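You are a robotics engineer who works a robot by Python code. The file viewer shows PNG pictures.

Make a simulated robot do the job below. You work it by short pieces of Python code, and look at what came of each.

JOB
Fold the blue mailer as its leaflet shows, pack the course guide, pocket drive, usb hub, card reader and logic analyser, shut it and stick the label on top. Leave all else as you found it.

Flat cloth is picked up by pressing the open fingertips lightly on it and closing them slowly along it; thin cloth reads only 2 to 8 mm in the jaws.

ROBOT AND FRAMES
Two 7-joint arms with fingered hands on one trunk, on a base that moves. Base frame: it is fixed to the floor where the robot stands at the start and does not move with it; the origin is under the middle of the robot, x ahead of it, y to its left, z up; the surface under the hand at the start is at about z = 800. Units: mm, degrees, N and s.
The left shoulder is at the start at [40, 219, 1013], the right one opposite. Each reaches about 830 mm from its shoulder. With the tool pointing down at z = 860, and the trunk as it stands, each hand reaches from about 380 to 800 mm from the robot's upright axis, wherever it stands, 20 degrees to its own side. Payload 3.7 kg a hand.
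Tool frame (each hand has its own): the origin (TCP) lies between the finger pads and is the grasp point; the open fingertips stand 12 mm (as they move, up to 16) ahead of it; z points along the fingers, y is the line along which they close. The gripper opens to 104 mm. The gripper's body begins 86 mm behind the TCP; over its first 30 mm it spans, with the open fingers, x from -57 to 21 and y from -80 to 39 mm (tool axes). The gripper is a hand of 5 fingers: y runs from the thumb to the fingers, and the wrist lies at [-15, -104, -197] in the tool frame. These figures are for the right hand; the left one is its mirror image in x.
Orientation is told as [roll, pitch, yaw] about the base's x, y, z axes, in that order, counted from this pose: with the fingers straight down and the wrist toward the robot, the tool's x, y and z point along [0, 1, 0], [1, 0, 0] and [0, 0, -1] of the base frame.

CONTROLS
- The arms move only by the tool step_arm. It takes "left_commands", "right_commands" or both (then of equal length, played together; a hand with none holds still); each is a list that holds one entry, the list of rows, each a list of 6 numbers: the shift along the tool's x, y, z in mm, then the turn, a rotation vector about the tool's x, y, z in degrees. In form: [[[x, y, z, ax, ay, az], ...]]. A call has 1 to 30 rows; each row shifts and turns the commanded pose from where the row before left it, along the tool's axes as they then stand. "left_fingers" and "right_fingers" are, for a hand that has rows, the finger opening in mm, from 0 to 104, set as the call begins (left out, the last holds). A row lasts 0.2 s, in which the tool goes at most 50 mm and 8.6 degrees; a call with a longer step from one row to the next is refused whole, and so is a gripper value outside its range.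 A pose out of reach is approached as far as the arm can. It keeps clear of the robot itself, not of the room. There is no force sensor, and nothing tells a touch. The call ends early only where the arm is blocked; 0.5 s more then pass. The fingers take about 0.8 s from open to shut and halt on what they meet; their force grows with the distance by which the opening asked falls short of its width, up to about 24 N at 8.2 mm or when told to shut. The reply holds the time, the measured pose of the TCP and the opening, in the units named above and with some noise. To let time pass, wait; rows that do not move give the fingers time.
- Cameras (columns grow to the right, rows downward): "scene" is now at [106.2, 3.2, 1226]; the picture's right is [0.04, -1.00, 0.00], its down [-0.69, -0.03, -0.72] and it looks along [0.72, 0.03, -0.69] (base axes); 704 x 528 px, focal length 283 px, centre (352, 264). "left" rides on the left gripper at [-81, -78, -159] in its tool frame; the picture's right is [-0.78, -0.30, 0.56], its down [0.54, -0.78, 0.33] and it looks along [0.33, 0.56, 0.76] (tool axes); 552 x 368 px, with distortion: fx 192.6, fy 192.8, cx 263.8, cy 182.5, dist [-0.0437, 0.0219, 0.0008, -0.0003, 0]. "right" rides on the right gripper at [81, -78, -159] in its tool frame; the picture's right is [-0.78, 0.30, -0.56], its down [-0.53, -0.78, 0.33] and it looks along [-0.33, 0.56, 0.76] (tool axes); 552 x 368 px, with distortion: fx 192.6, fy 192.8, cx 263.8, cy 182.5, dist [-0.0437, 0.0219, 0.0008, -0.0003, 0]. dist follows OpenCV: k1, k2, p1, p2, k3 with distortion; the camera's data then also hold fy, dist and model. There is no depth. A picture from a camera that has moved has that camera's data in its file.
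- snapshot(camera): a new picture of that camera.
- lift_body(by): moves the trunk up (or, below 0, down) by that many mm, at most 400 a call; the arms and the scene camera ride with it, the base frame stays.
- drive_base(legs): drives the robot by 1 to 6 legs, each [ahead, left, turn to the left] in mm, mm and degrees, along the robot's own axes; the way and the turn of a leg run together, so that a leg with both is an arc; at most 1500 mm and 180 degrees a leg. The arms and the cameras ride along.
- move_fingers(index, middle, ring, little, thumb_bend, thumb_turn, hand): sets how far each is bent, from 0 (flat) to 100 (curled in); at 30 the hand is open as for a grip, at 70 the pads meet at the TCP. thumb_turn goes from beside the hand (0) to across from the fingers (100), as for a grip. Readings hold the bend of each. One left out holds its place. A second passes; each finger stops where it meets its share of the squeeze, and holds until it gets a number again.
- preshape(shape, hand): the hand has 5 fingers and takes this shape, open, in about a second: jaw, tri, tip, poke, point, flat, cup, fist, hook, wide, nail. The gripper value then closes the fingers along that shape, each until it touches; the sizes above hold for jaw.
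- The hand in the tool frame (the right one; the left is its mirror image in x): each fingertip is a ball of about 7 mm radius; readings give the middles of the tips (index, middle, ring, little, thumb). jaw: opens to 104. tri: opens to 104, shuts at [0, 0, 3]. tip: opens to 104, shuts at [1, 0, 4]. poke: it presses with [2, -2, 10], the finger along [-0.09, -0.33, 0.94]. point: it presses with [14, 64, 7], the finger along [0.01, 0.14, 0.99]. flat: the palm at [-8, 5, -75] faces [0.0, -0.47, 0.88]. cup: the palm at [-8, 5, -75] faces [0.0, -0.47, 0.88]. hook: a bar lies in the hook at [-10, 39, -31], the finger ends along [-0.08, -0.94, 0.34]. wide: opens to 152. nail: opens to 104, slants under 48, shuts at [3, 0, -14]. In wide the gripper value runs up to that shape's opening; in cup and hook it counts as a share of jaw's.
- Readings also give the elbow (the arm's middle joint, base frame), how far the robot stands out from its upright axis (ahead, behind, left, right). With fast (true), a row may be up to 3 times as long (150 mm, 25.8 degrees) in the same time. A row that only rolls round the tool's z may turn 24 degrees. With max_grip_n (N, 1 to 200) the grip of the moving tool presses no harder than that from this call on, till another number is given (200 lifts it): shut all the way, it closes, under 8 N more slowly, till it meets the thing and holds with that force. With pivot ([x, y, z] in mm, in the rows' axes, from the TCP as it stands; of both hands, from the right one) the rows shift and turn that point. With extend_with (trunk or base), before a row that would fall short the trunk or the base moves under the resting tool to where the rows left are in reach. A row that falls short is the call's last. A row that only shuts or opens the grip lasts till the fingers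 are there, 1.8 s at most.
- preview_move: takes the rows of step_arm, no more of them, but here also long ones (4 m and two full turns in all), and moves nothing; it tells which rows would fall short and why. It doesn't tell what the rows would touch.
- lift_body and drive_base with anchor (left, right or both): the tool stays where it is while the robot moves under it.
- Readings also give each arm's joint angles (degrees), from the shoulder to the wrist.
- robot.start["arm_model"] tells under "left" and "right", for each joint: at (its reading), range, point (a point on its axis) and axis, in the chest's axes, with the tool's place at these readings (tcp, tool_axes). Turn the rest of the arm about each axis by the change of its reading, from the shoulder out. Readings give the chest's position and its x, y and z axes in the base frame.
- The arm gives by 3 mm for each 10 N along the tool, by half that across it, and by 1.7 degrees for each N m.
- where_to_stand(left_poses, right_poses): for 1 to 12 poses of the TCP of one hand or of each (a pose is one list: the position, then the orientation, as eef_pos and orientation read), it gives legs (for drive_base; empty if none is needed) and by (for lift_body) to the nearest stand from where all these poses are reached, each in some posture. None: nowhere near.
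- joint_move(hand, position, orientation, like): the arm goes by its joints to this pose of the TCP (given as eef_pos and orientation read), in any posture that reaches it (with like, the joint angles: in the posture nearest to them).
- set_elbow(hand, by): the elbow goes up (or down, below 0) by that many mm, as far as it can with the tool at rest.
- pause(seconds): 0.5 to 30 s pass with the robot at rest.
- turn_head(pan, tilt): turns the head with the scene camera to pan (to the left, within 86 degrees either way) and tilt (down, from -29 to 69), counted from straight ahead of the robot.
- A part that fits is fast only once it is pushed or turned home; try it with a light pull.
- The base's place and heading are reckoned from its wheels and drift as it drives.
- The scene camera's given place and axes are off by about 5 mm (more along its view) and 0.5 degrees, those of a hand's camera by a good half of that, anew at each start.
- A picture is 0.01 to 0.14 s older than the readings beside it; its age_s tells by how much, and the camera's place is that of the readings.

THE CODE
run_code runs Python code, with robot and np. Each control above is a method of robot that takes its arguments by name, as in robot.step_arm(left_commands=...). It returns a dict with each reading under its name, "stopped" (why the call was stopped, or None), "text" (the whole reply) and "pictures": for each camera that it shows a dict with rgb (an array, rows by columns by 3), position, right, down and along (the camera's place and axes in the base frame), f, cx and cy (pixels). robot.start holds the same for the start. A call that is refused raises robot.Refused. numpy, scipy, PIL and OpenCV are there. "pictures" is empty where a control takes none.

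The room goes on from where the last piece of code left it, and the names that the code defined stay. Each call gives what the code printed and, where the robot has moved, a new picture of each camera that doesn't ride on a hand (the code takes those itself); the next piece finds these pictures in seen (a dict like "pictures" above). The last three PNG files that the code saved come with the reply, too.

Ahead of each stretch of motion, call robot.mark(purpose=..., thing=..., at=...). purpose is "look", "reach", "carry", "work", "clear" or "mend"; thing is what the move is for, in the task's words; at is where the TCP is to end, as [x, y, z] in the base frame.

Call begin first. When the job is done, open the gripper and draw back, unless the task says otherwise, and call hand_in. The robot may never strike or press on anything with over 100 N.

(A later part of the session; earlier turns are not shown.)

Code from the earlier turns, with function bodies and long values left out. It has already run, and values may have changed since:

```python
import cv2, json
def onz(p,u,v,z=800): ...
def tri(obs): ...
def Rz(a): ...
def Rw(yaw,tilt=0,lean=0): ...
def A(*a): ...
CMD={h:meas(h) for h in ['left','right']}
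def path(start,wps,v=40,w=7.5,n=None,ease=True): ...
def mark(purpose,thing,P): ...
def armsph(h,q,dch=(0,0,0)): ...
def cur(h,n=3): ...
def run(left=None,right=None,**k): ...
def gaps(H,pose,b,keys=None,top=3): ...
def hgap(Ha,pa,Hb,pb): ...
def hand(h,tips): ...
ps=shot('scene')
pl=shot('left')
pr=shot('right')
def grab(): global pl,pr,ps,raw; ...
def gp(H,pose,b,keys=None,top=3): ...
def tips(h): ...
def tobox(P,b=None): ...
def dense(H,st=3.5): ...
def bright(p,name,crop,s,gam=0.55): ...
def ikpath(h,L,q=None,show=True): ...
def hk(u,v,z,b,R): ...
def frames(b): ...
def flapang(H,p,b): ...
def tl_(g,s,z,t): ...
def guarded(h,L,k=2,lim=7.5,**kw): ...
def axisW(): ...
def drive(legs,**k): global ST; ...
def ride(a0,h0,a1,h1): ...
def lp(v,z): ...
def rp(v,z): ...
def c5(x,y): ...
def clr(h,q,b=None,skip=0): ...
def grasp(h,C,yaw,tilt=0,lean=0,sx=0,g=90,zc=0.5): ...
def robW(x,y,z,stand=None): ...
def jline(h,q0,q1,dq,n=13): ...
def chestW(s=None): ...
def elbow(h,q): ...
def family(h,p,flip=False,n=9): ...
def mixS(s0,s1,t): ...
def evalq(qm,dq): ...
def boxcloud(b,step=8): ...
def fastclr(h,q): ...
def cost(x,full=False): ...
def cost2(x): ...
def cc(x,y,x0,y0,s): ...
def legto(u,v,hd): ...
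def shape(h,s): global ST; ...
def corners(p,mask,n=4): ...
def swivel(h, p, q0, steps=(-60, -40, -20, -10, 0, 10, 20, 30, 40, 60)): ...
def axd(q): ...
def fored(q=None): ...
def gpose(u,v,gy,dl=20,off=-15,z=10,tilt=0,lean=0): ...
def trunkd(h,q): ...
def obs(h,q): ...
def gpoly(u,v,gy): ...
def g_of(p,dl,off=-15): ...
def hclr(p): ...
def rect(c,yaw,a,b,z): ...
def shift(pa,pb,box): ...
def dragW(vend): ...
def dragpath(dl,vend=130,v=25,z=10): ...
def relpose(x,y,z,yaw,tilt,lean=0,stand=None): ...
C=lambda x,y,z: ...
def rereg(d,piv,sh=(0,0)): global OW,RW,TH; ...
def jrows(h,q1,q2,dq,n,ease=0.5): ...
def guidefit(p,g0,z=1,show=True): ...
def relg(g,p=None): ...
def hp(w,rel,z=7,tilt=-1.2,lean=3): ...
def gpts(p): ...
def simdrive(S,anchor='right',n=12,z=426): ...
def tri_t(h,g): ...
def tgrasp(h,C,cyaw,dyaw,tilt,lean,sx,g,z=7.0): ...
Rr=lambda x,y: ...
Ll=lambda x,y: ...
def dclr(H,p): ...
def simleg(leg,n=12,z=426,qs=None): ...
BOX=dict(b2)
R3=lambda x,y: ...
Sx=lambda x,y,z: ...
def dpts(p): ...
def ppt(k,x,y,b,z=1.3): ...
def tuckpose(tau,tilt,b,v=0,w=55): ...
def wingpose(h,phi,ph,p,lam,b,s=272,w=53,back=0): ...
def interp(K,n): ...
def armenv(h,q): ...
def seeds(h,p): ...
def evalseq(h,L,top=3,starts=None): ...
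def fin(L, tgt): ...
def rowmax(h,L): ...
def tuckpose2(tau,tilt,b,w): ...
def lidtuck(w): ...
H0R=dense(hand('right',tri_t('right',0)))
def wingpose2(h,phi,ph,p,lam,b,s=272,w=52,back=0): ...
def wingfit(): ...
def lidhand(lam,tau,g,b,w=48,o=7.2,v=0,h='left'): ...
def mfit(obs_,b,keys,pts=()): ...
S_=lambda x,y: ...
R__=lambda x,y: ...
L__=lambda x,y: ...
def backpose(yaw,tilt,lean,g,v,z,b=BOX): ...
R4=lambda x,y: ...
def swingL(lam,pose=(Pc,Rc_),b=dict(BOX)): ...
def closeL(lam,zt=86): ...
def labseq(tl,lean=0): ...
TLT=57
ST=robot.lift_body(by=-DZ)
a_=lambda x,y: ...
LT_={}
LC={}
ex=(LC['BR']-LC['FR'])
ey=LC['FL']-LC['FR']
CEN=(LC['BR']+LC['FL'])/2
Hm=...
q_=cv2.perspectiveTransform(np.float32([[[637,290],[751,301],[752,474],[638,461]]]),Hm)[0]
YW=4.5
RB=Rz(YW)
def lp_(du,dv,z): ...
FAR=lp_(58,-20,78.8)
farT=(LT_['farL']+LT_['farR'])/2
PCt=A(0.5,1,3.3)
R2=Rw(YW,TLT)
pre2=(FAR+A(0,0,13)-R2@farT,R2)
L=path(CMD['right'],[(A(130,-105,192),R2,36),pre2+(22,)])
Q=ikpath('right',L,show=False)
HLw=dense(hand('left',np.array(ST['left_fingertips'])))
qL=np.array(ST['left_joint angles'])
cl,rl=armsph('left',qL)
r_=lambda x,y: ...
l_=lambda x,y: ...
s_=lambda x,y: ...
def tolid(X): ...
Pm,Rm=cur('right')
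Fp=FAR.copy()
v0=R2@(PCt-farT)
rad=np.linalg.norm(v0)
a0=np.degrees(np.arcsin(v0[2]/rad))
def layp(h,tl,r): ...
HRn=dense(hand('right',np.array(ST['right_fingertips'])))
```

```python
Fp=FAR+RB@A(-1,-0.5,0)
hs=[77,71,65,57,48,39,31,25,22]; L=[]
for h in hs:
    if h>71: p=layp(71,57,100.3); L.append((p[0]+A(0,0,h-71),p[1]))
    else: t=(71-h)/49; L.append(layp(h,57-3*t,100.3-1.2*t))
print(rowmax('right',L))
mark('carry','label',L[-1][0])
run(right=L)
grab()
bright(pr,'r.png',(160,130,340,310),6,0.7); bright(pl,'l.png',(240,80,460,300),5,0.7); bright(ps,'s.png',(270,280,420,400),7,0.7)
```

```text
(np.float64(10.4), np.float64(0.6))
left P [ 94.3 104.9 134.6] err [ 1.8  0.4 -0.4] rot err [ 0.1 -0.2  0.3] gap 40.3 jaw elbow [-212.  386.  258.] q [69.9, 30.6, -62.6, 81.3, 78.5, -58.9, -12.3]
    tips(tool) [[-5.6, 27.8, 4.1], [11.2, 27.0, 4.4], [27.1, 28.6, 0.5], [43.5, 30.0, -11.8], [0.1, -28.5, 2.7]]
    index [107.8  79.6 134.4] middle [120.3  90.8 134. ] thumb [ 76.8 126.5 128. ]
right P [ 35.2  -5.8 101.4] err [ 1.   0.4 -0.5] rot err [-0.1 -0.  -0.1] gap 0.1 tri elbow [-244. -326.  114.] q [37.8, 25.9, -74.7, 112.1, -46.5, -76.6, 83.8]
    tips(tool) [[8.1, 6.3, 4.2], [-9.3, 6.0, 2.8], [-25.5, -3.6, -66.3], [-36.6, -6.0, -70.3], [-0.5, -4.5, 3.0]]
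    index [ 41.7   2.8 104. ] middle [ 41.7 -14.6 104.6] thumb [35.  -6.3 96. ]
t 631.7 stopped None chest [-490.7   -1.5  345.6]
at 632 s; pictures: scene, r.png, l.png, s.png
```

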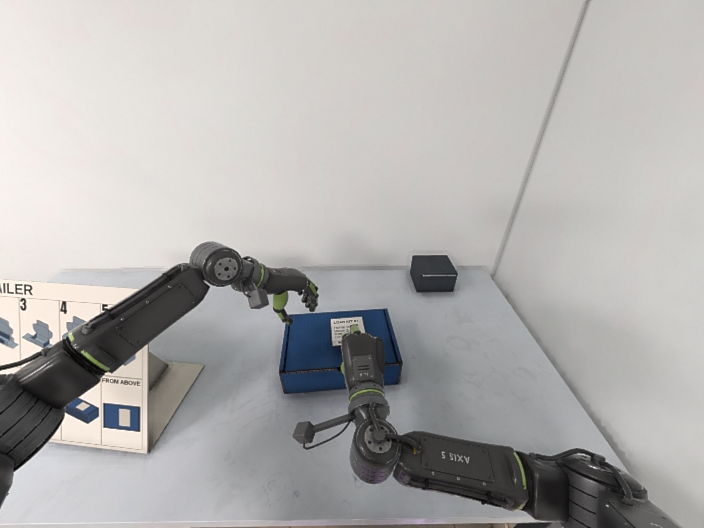

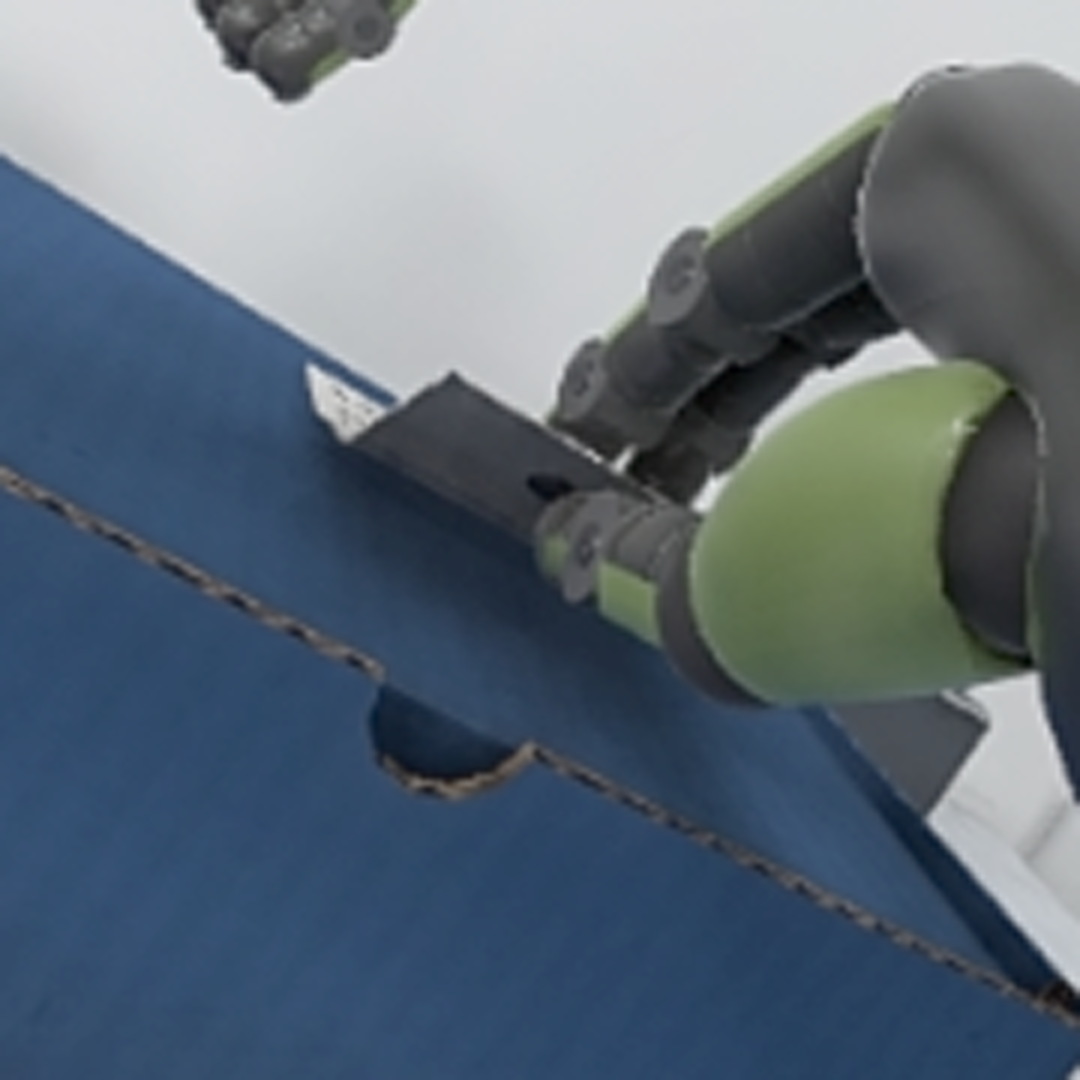

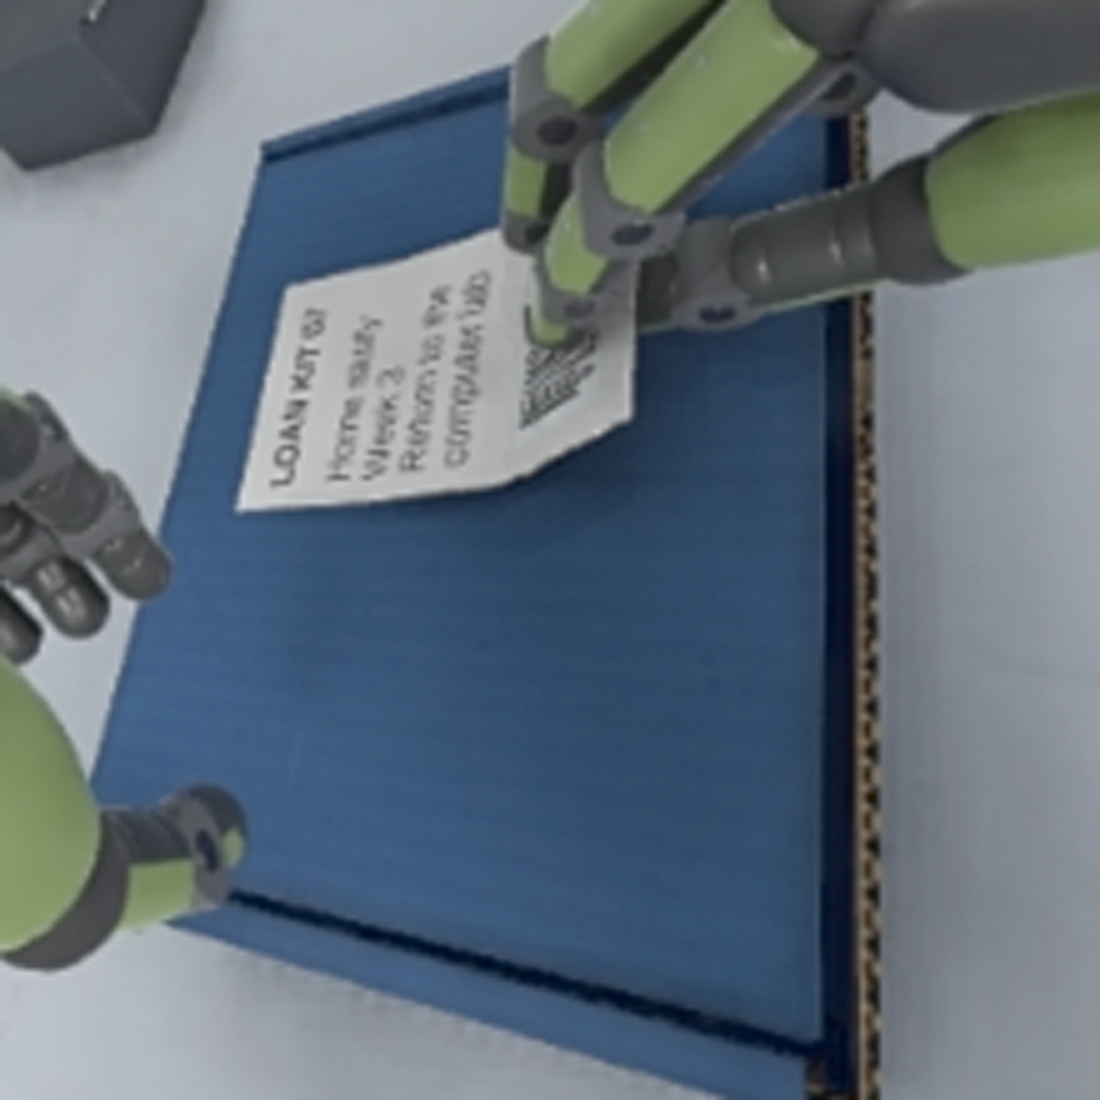

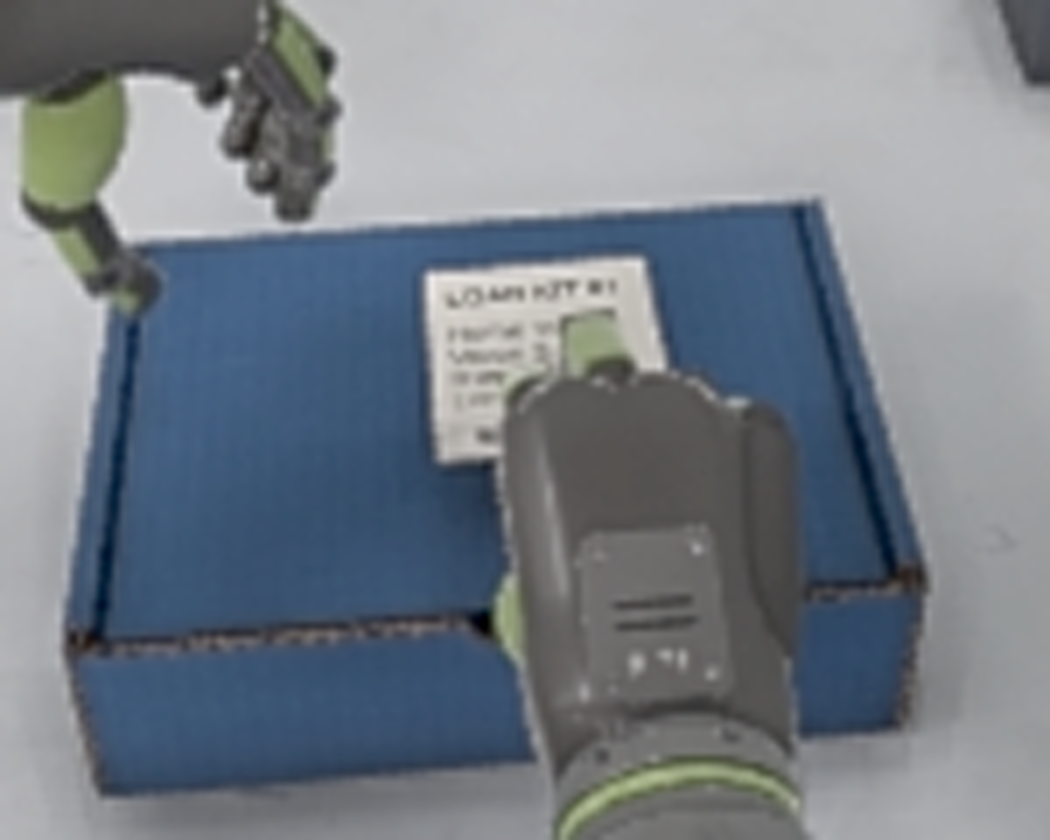

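```python
l_=lambda x,y:(pl,*cc(x,y,240,80,5))
for n_,o in dict(farL=[r_(307,363),l_(236,510),s_(424,270)],farR=[l_(286,286),s_(645,256)],nearL=[r_(452,372),l_(634,416),s_(436,463)]).items():
    X,e=tri(o); print(n_,np.round(tolid(X),1),np.round(e,1))
TL=np.array(ST['left_fingertips']); HLw=dense(hand('left',TL)); qL=np.array(ST['left_joint angles']); qR=np.array(ST['right_joint angles'])
RP=Rw(YW-70,-1.5)
def pressL(du,z): return (lp_(du,-19,z),RP)
print([np.round(tolid(pressL(29,85)[0]+RP@t),1) for t in TL])
LL=path(CMD['left'],[(pressL(31,116)[0]+A(0,14,0),RP,30),pressL(29,96)+(14,),pressL(29,85)+(5,)])
Q=ikpath('left',LL,qL,show=False); cr,rr=armsph('right',qR)
for p,q in zip(LL,Q):
    cs,rs=armsph('left',q); print(np.round(p[0]),np.round(q),clr('left',q,skip=12),hgap(HLw,p,HRn,CMD['right']))
```

```text
farL [55.8 18.7 80. ] [0.6 1.1 1.6]
farR [ 57.3 -58.4  79.7] [0.6 0.6]
nearL [-52.7  16.8 109.1] [0.9 0.2 0.8]
[array([ 33.2, -46.9,  80.2]), array([ 48.7, -40.4,  79.9]), array([ 64.2, -36.6,  83.8]), array([ 80.2, -32.6,  96. ]), array([19.3,  7.9, 83. ])]
[ 96.  87. 133.] [ 71.  27. -63.  78.  79. -60. -15.] (66, 'leaflet', 'fore4') (76, 'index3', 'index2')
[102.  55. 129.] [ 73.  20. -65.  70.  81. -63. -19.] (81, 'leaflet', 'fore3') (63, 'index3', 'index2')
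[106.  31. 123.] [ 75.  14. -66.  63.  82. -65. -24.] (97, 'leaflet', 'fore2') (58, 'index3', 'middle2')
[108.  16. 116.] [ 76.   9. -67.  55.  84. -67. -30.] (110, 'leaflet', 'fore2') (53, 'thumb3', 'index3')
[107.   6. 106.] [ 76.   8. -67.  55.  83. -66. -30.] (115, 'leaflet', 'fore2') (45, 'thumb2', 'index2')
[106.   1.  96.] [ 75.   7. -68.  54.  83. -65. -30.] (117, 'leaflet', 'fore2') (41, 'thumb2', 'index2')
[106.   1.  90.] [ 74.   7. -68.  54.  83. -65. -30.] (116, 'leaflet', 'fore2') (40, 'thumb2', 'index2')
[106.   1.  86.] [ 74.   7. -68.  54.  83. -64. -31.] (116, 'leaflet', 'fore2') (39, 'thenar', 'index2')
[106.   1.  85.] [ 74.   7. -68.  54.  83. -64. -31.] (116, 'leaflet', 'fore2') (39, 'thenar', 'index2')
at 632 s; pictures: none, as the robot has not moved
```

```python
RP=Rw(YW-70,1.0)
LL=path(CMD['left'],[(pressL(31,116)[0]+A(0,14,0),RP,30),pressL(29,96)+(14,),pressL(29,85.5)+(5,)])
mark('work','label',LL[-1][0])
run(left=LL+[LL[-1]])
print([np.round(tolid(t),1) for t in tips('left')])
grab()
bright(pr,'r.png',(160,100,340,280),6,0.7); bright(pl,'l.png',(170,60,470,320),4,0.7)
```

```text
left P [108.2   0.2  91.4] err [ 2.5 -1.2  5.9] rot err [-0.1 -0.4 -0.1] gap 41.1 jaw elbow [-168.  268.  259.] q [72.7, 8.4, -65.5, 55.6, 82.1, -63.6, -31.4]
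    tips(tool) [[-5.6, 27.8, 4.1], [11.2, 27.0, 4.4], [27.1, 28.6, 0.5], [43.5, 30.0, -11.8], [0.1, -28.5, 2.7]]
    index [114.6 -27.5  87.9] middle [129.6 -19.8  87.6] thumb [96.6 26.2 88.1]
right P [ 35.2  -6.3 101.5] err [ 1.  -0.1 -0.4] rot err [ 0.  -0.2 -0.1] gap 0.1 tri elbow [-244. -326.  114.] q [37.8, 25.8, -74.7, 111.8, -46.5, -76.5, 84.0]
    tips(tool) [[8.1, 6.3, 4.2], [-9.3, 6.0, 2.8], [-25.5, -3.6, -66.3], [-36.6, -6.0, -70.3], [0.0, -3.6, 1.7]]
    index [ 41.7   2.3 104.2] middle [ 41.7 -15.1 104.7] thumb [34.5 -6.4 97.6]
t 633.7 stopped None chest [-492.8   -2.8  344.2]
[array([ 35.6, -48.5,  87.9]), array([ 51.1, -42. ,  87.6]), array([ 66.6, -38. ,  91.6]), array([ 82.4, -33.5, 104.1]), array([21.8,  6.4, 88.1])]
at 634 s; pictures: scene, r.png, l.png
```

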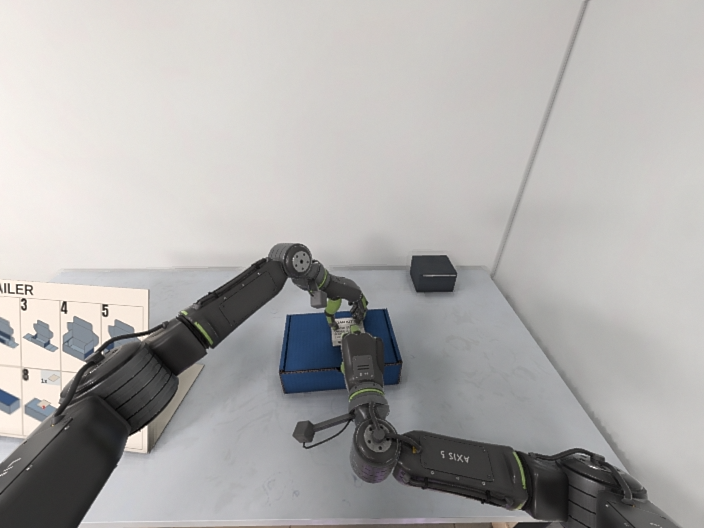

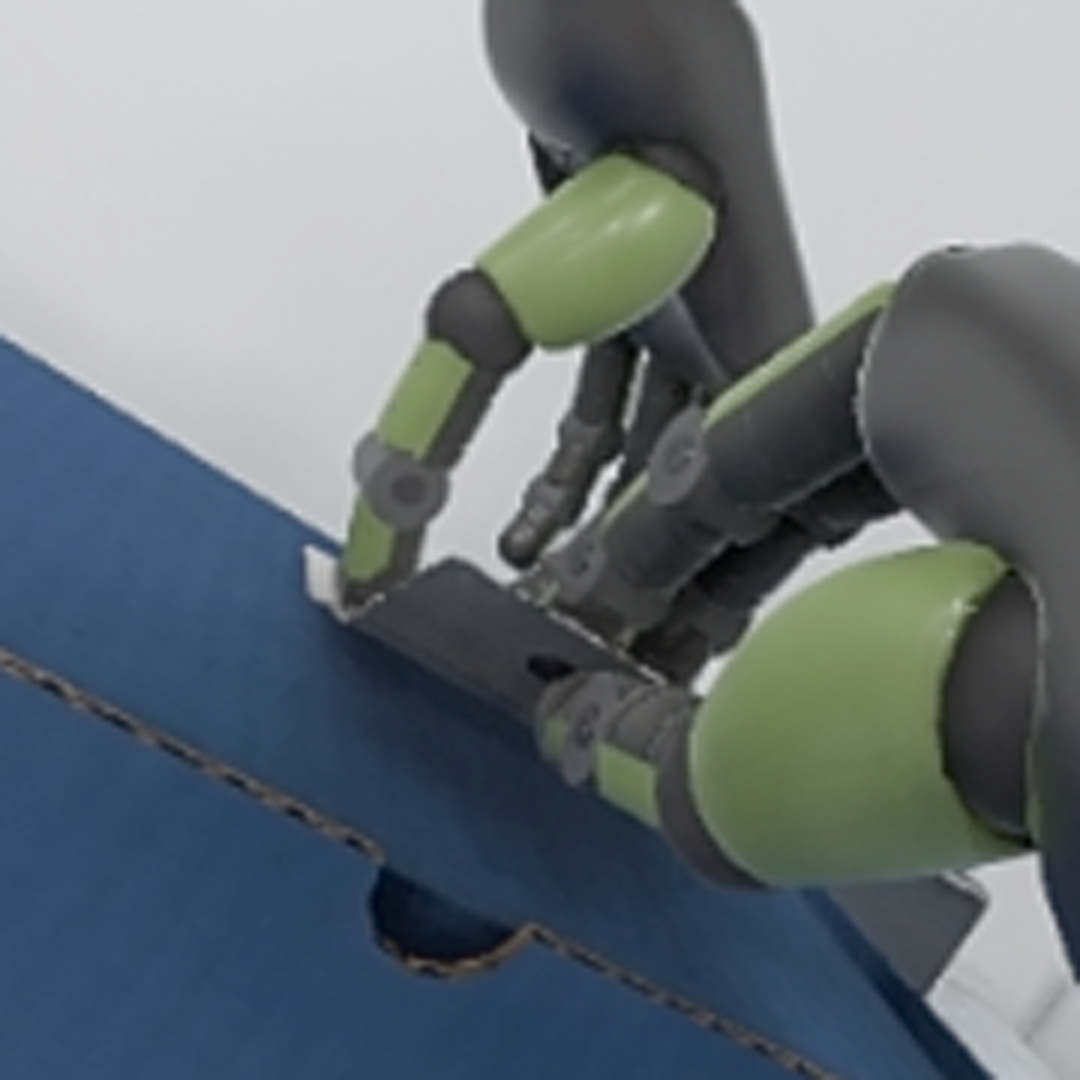

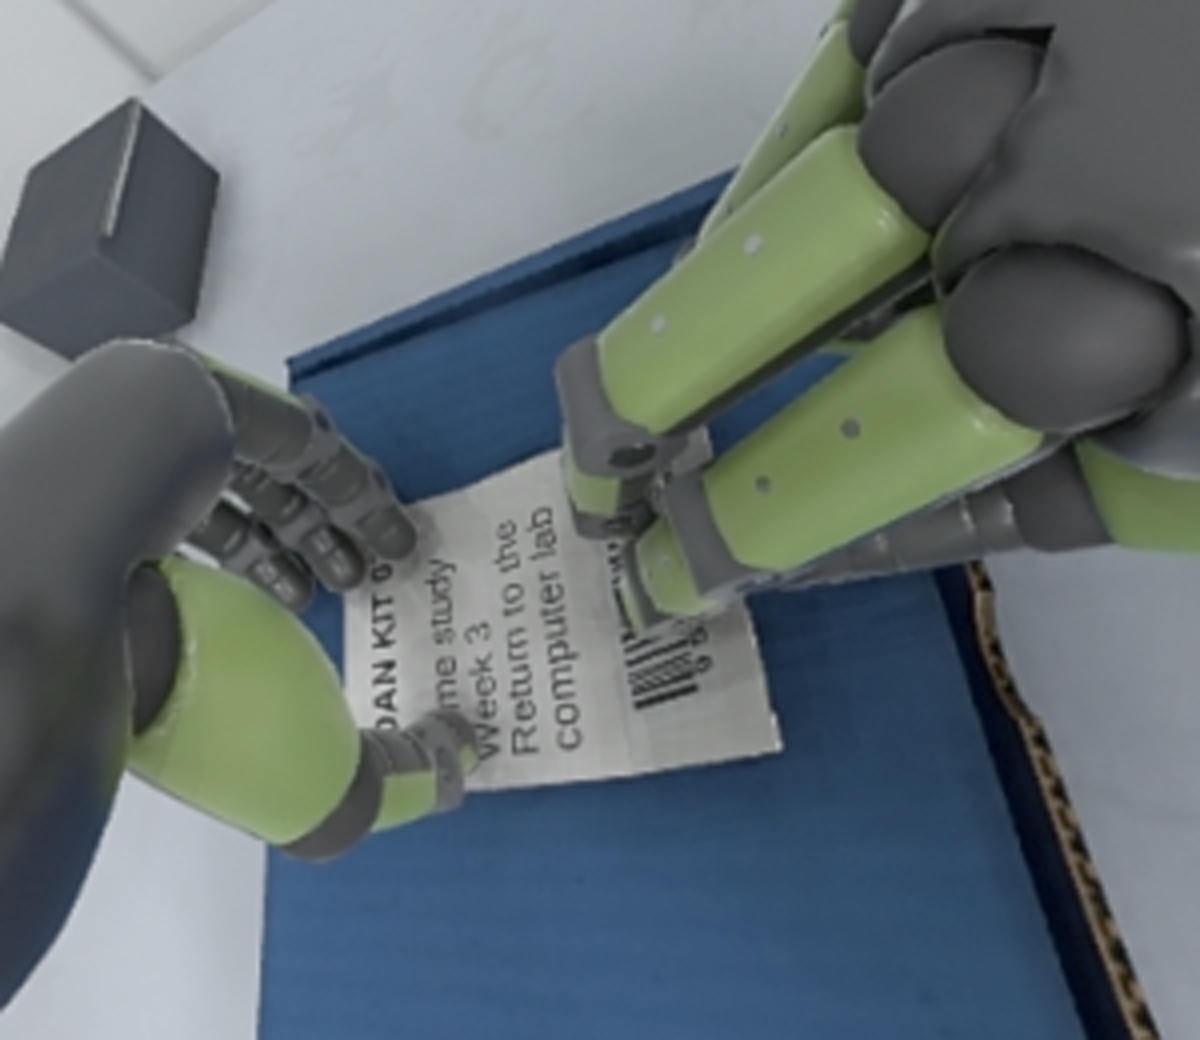

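```python
Pc,Rc_=CMD['right']
H14=dense(hand('right',tri_t('right',14)))
LR=path(CMD['right'],[(Pc+A(-2,0,4),Rc_,5),(Pc+RB@A(-34,0,8),Rc_,13),(Pc+RB@A(-62,-40,30),Rc_,26),(A(-35,-185,160),Rw(0,52),36)])
Q=ikpath('right',LR,show=False)
for p,q in zip(LR,Q): print(np.round(p[0]),np.round(q),round(armenv('right',q)),gp(H14,p,BOX,top=1),hgap(H14,p,HLw,CMD['left'])[0])
mark('clear','label',LR[-1][0])
run(right=LR[:5],rf=14)
grab()
bright(pr,'r.png',(130,100,340,300),5,0.7); bright(pl,'l.png',(170,60,470,320),4,0.7)
```

```text
[ 34.  -6. 104.] [ 38.  26. -75. 112. -46. -77.  83.] 64 [(3.2, 'lid', 'thumb2', (315, -19, -14))] 33
[ 29.  -6. 107.] [ 38.  26. -75. 113. -46. -77.  83.] 63 [(4.3, 'F', 'thumb2', (-175, -19, 5))] 37
[ 16.  -7. 108.] [ 37.  26. -75. 116. -47. -79.  82.] 60 [(7.2, 'F', 'thumb3', (-176, -20, 2))] 48
[  2.  -9. 110.] [ 36.  27. -76. 118. -48. -81.  81.] 58 [(10.5, 'F', 'thumb3', (-179, -21, -1))] 60
[-11. -19. 116.] [ 35.  29. -76. 122. -48. -82.  80.] 59 [(19.9, 'F', 'thumb3', (-186, -30, -8))] 64
[-22. -42. 128.] [ 34.  33. -75. 128. -47. -83.  79.] 66 [(36.6, 'F', 'thumb3', (-199, -52, -20))] 74
[-27. -66. 137.] [ 34.  38. -74. 132. -46. -83.  79.] 76 [(47.7, 'F', 'thumb3', (-208, -76, -27))] 90
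[-31. -95. 145.] [ 33.  43. -73. 136. -44. -83.  80.] 70 [(57.4, 'F', 'thumb3', (-216, -104, -32))] 112
[ -33. -128.  151.] [ 33.  50. -71. 139. -42. -83.  82.] 42 [(67.4, 'F', 'thumb3', (-224, -137, -37))] 141
[ -35. -165.  157.] [ 31.  57. -68. 141. -41. -80.  86.] 12 [(87.6, 'oR', 'thumb3', (-134, -270, -47))] 167
[ -35. -185.  160.] [ 28.  61. -65. 141. -41. -77.  89.] -1 [(101.4, 'oR', 'thumb3', (-135, -273, -67))] 183
left P [105.1  -0.7  90.9] err [-0.7 -2.1  5.4] rot err [-0.  -0.1 -0.1] gap 40.4 jaw elbow [-166.  267.  258.] q [72.6, 8.2, -65.6, 55.4, 82.1, -63.6, -31.2]
    tips(tool) [[-5.6, 27.8, 4.1], [11.2, 27.0, 4.4], [27.1, 28.6, 0.5], [43.5, 30.0, -11.8], [-0.7, -27.3, 3.4]]
    index [111.5 -28.4  87.3] middle [126.4 -20.7  87. ] thumb [93.2 23.9 87. ]
right P [ -8.8 -17.9 114.6] err [ 1.8  0.7 -1.7] rot err [ 0.1 -0.1 -0. ] gap 14.4 tri elbow [-258. -340.  112.] q [34.9, 28.3, -76.4, 121.3, -48.8, -82.2, 80.5]
    tips(tool) [[7.8, 14.1, 4.1], [-9.0, 14.0, 2.8], [-24.9, -7.4, -56.2], [-36.0, -7.9, -61.9], [0.4, -15.4, 2.7]]
    index [  2.1  -9.3 123.6] middle [  2.3 -26.1 124.3] thumb [-15.7 -18.  100.5]
t 635.7 stopped None chest [-493.5   -3.8  344.9]
at 636 s; pictures: scene, r.png, l.png
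```

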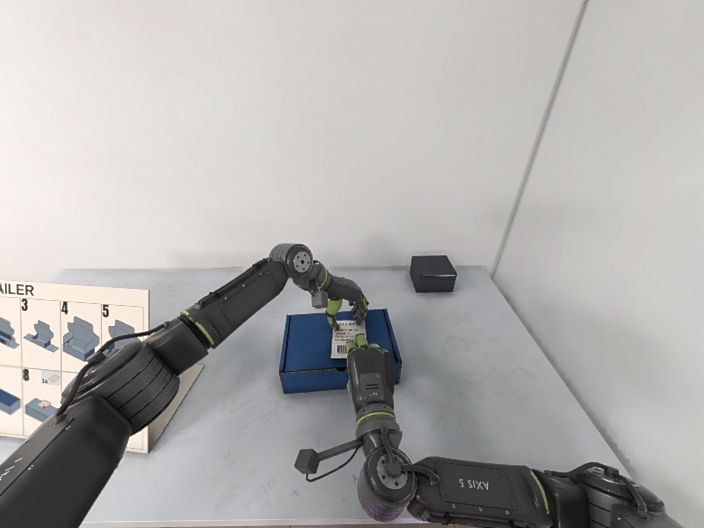

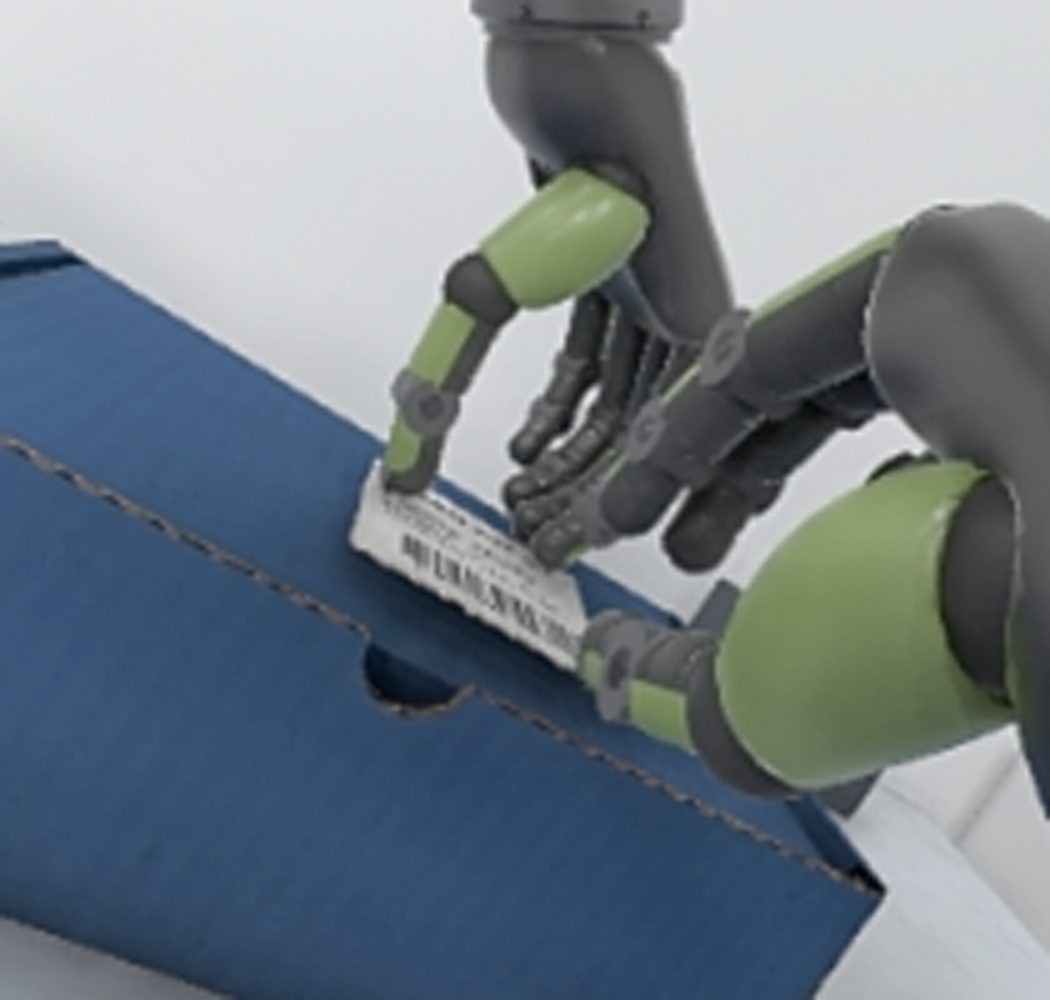

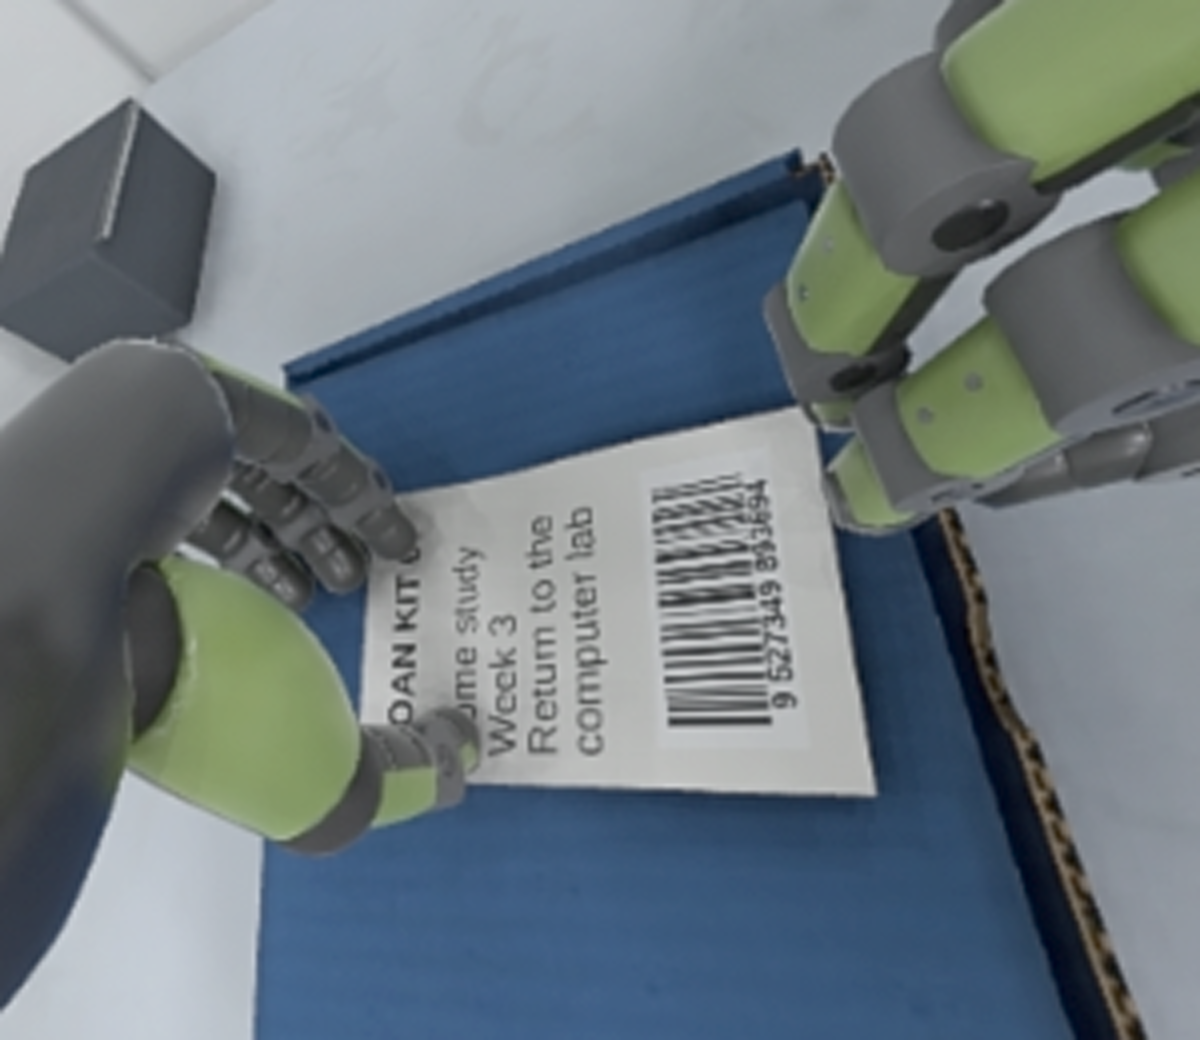

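```python
bright(pr,'r.png',(190,170,270,250),12,0.7); bright(ps,'s.png',(315,305,385,370),14,0.8)
l_=lambda x,y:(pl,*cc(x,y,170,60,4)); r_=lambda x,y:(pr,*cc(x,y,130,100,5))
X,e=tri([l_(876,797),r_(351,545)]); print('nearL',np.round(tolid(X),1),e)
X,e=tri([l_(803,406),r_(575,672)]); print('nearR',np.round(tolid(X),1),e)
for x,y in ((366,590),(361,720),(480,783),(440,487)): print(np.round(tolid(onz(*l_(x,y),79.5)),1))
print('lid BR',np.round(tolid(onz(*l_(291,388),79)),1),'FR',np.round(tolid(onz(*l_(806,199),76)),1))
```

```text
nearL [-64.2  19.9  85.3] [0.8760095575678185, 0.8760095575678085]
nearR [-66.8 -43.8  88.4] [8.137759149696134, 8.137759149696148]
[ 45.6 -37.2  79.5]
[47.1 -2.4 79.5]
[13.7 14.5 79.5]
[ 20.9 -62.   79.5]
lid BR [  77.3 -114.4   79. ] FR [ -81.  -112.4   76. ]
at 636 s; pictures: r.png, s.png
```

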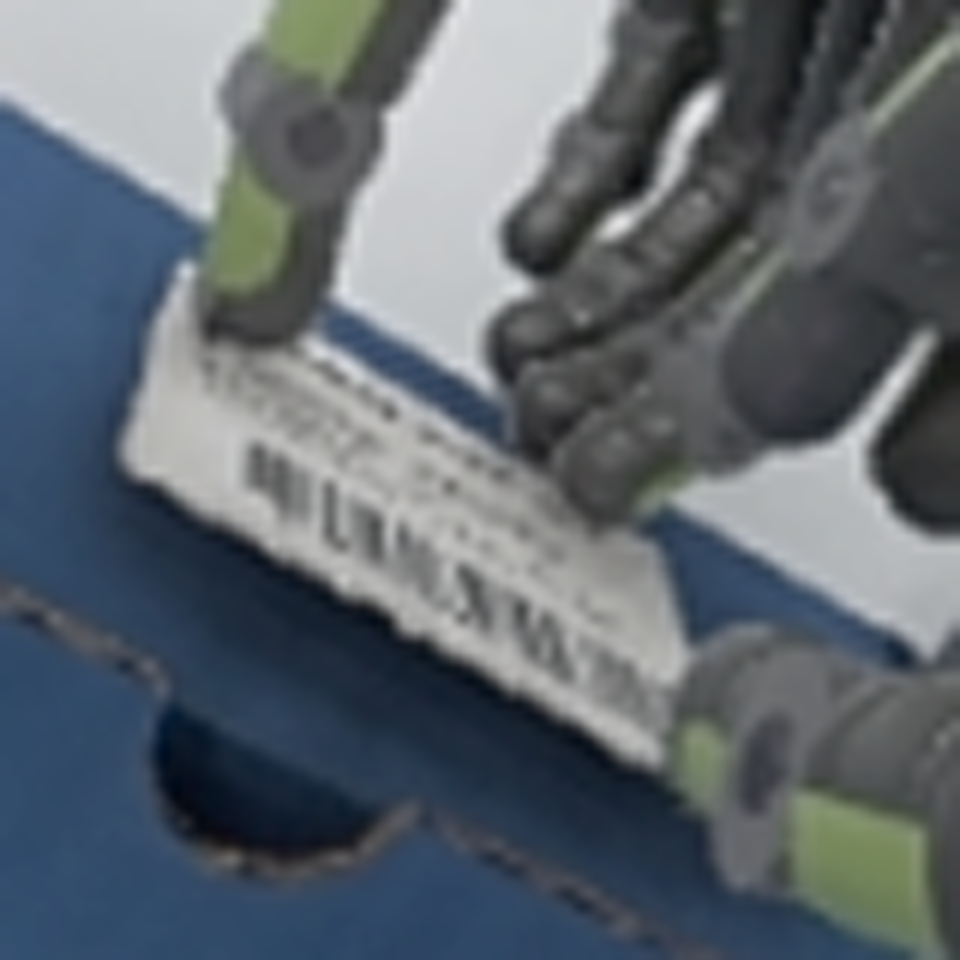

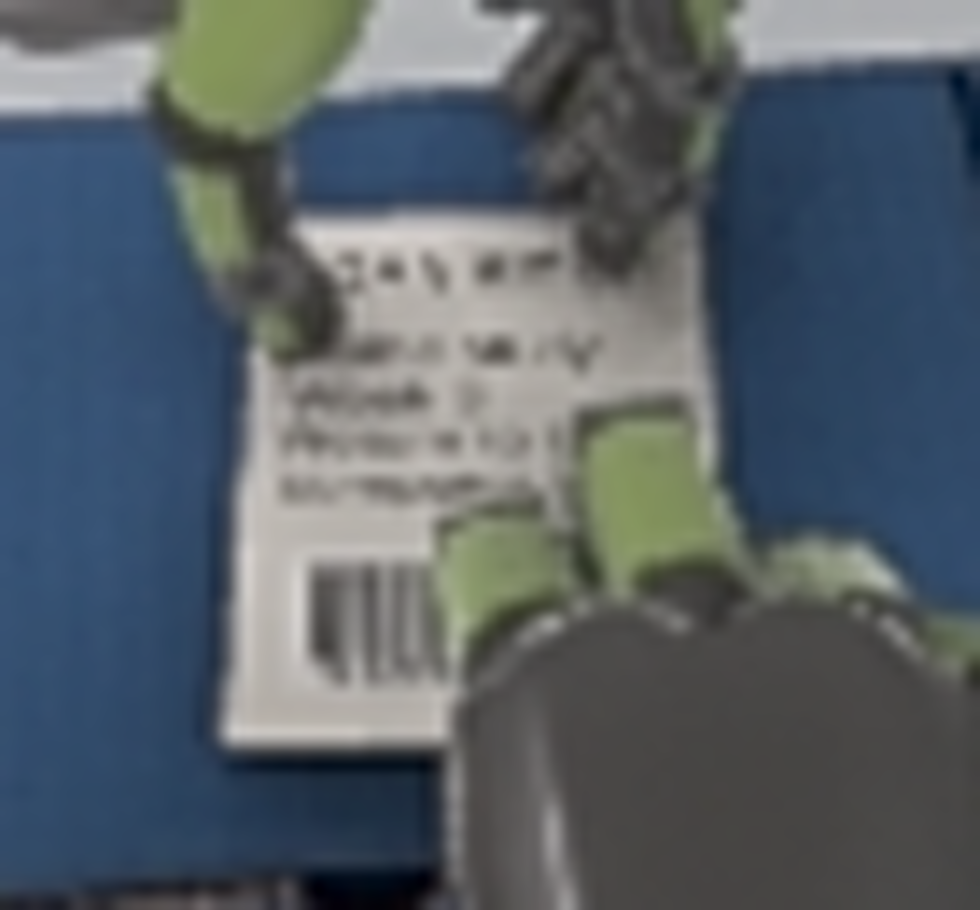

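```python
s2=lambda x,y:(ps,*cc(x,y,315,305,14)); r2=lambda x,y:(pr,*cc(x,y,190,170,12))
print('farR scene',np.round(tolid(onz(*s2(697,203),79.5)),1),'far edge',np.round(tolid(onz(*s2(300,218),79.5)),1))
print('back edge of lid in scene',np.round(tolid(onz(*s2(400,96),79)),1),np.round(tolid(onz(*s2(900,66),79)),1))
X,e=tri([l_(876,797),r2(116,462),s2(222,748)]); print('nearL',np.round(tolid(X),1),np.round(e,1))
X,e=tri([r2(655,535),s2(697,203)]); print('farR',np.round(tolid(X),1),np.round(e,1))
print('farL by right cam',np.round(tolid(onz(*r2(186,258),79.5)),1))
print('left edge scene',np.round(tolid(onz(*s2(251,370),80)),1),'right edge',np.round(tolid(onz(*s2(722,480),81)),1))
print([np.round(tolid(t),1) for t in tips('left')])
```

```text
farR scene [ 48.2 -65.1  79.5] far edge [50.9  4.3 79.5]
back edge of lid in scene [ 80.6 -15.1  79. ] [  80.2 -106.7   79. ]
nearL [-64.2  20.5  85.5] [0.3 0.7 0.4]
farR [ 47.2 -64.6  80.7] [0.4 0.4]
farL by right cam [52.6 10.6 79.5]
left edge scene [15.8 14.  80. ] right edge [-15.8 -60.9  81. ]
[array([ 32.4, -49.2,  87.3]), array([ 47.9, -42.6,  87. ]), array([ 63.4, -38.7,  91. ]), array([ 79.2, -34.2, 103.3]), array([18.3,  4.4, 87. ])]
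at 636 s; pictures: none, as the robot has not moved
```

```python
Pc,Rc_=CMD['left']; c0=lp_(-7.5,-22.3,0); c1=lp_(2.5,-19.5,0)
def mv(t,dz=0):
    Q=Rz(4.6*t); return (c0+(c1-c0)*t+Q@(Pc-c0)+A(0,0,dz),Q@Rc_)
LL=[mv(t,1.5) for t in (.15,.4,.7,.92,1)]
mark('mend','label',LL[-1][0])
run(left=LL)
grab()
bright(pr,'r.png',(190,170,270,250),12,0.7); bright(ps,'s.png',(315,305,385,370),14,0.8); bright(pl,'l.png',(170,60,470,320),4,0.7)
```

```text
left P [114.5   3.5  91.1] err [-0.4 -4.4  4.1] rot err [ 0.   0.1 -0.1] gap 40.4 jaw elbow [-169.  269.  261.] q [72.9, 8.4, -65.9, 55.2, 79.8, -62.4, -26.5]
    tips(tool) [[-5.6, 27.8, 4.1], [11.2, 27.0, 4.4], [27.1, 28.6, 0.5], [43.5, 30.0, -11.8], [0.9, -28.1, 3.8]]
    index [123.1 -23.6  87.4] middle [137.4 -14.8  87.1] thumb [101.7  28.5  86.9]
right P [-10.4 -17.  114.5] err [ 0.2  1.6 -1.8] rot err [ 0.1 -0.1 -0. ] gap 14.4 tri elbow [-258. -340.  112.] q [34.9, 28.2, -76.5, 121.3, -48.8, -82.3, 80.4]
    tips(tool) [[7.8, 14.1, 4.1], [-9.0, 14.0, 2.8], [-24.9, -7.4, -56.2], [-36.0, -7.9, -61.9], [0.4, -15.4, 2.7]]
    index [  0.5  -8.3 123.5] middle [  0.7 -25.2 124.2] thumb [-17.3 -17.1 100.4]
t 637.0 stopped None chest [-493.2   -3.7  344.9]
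at 637 s; pictures: scene, r.png, s.png, l.png
```

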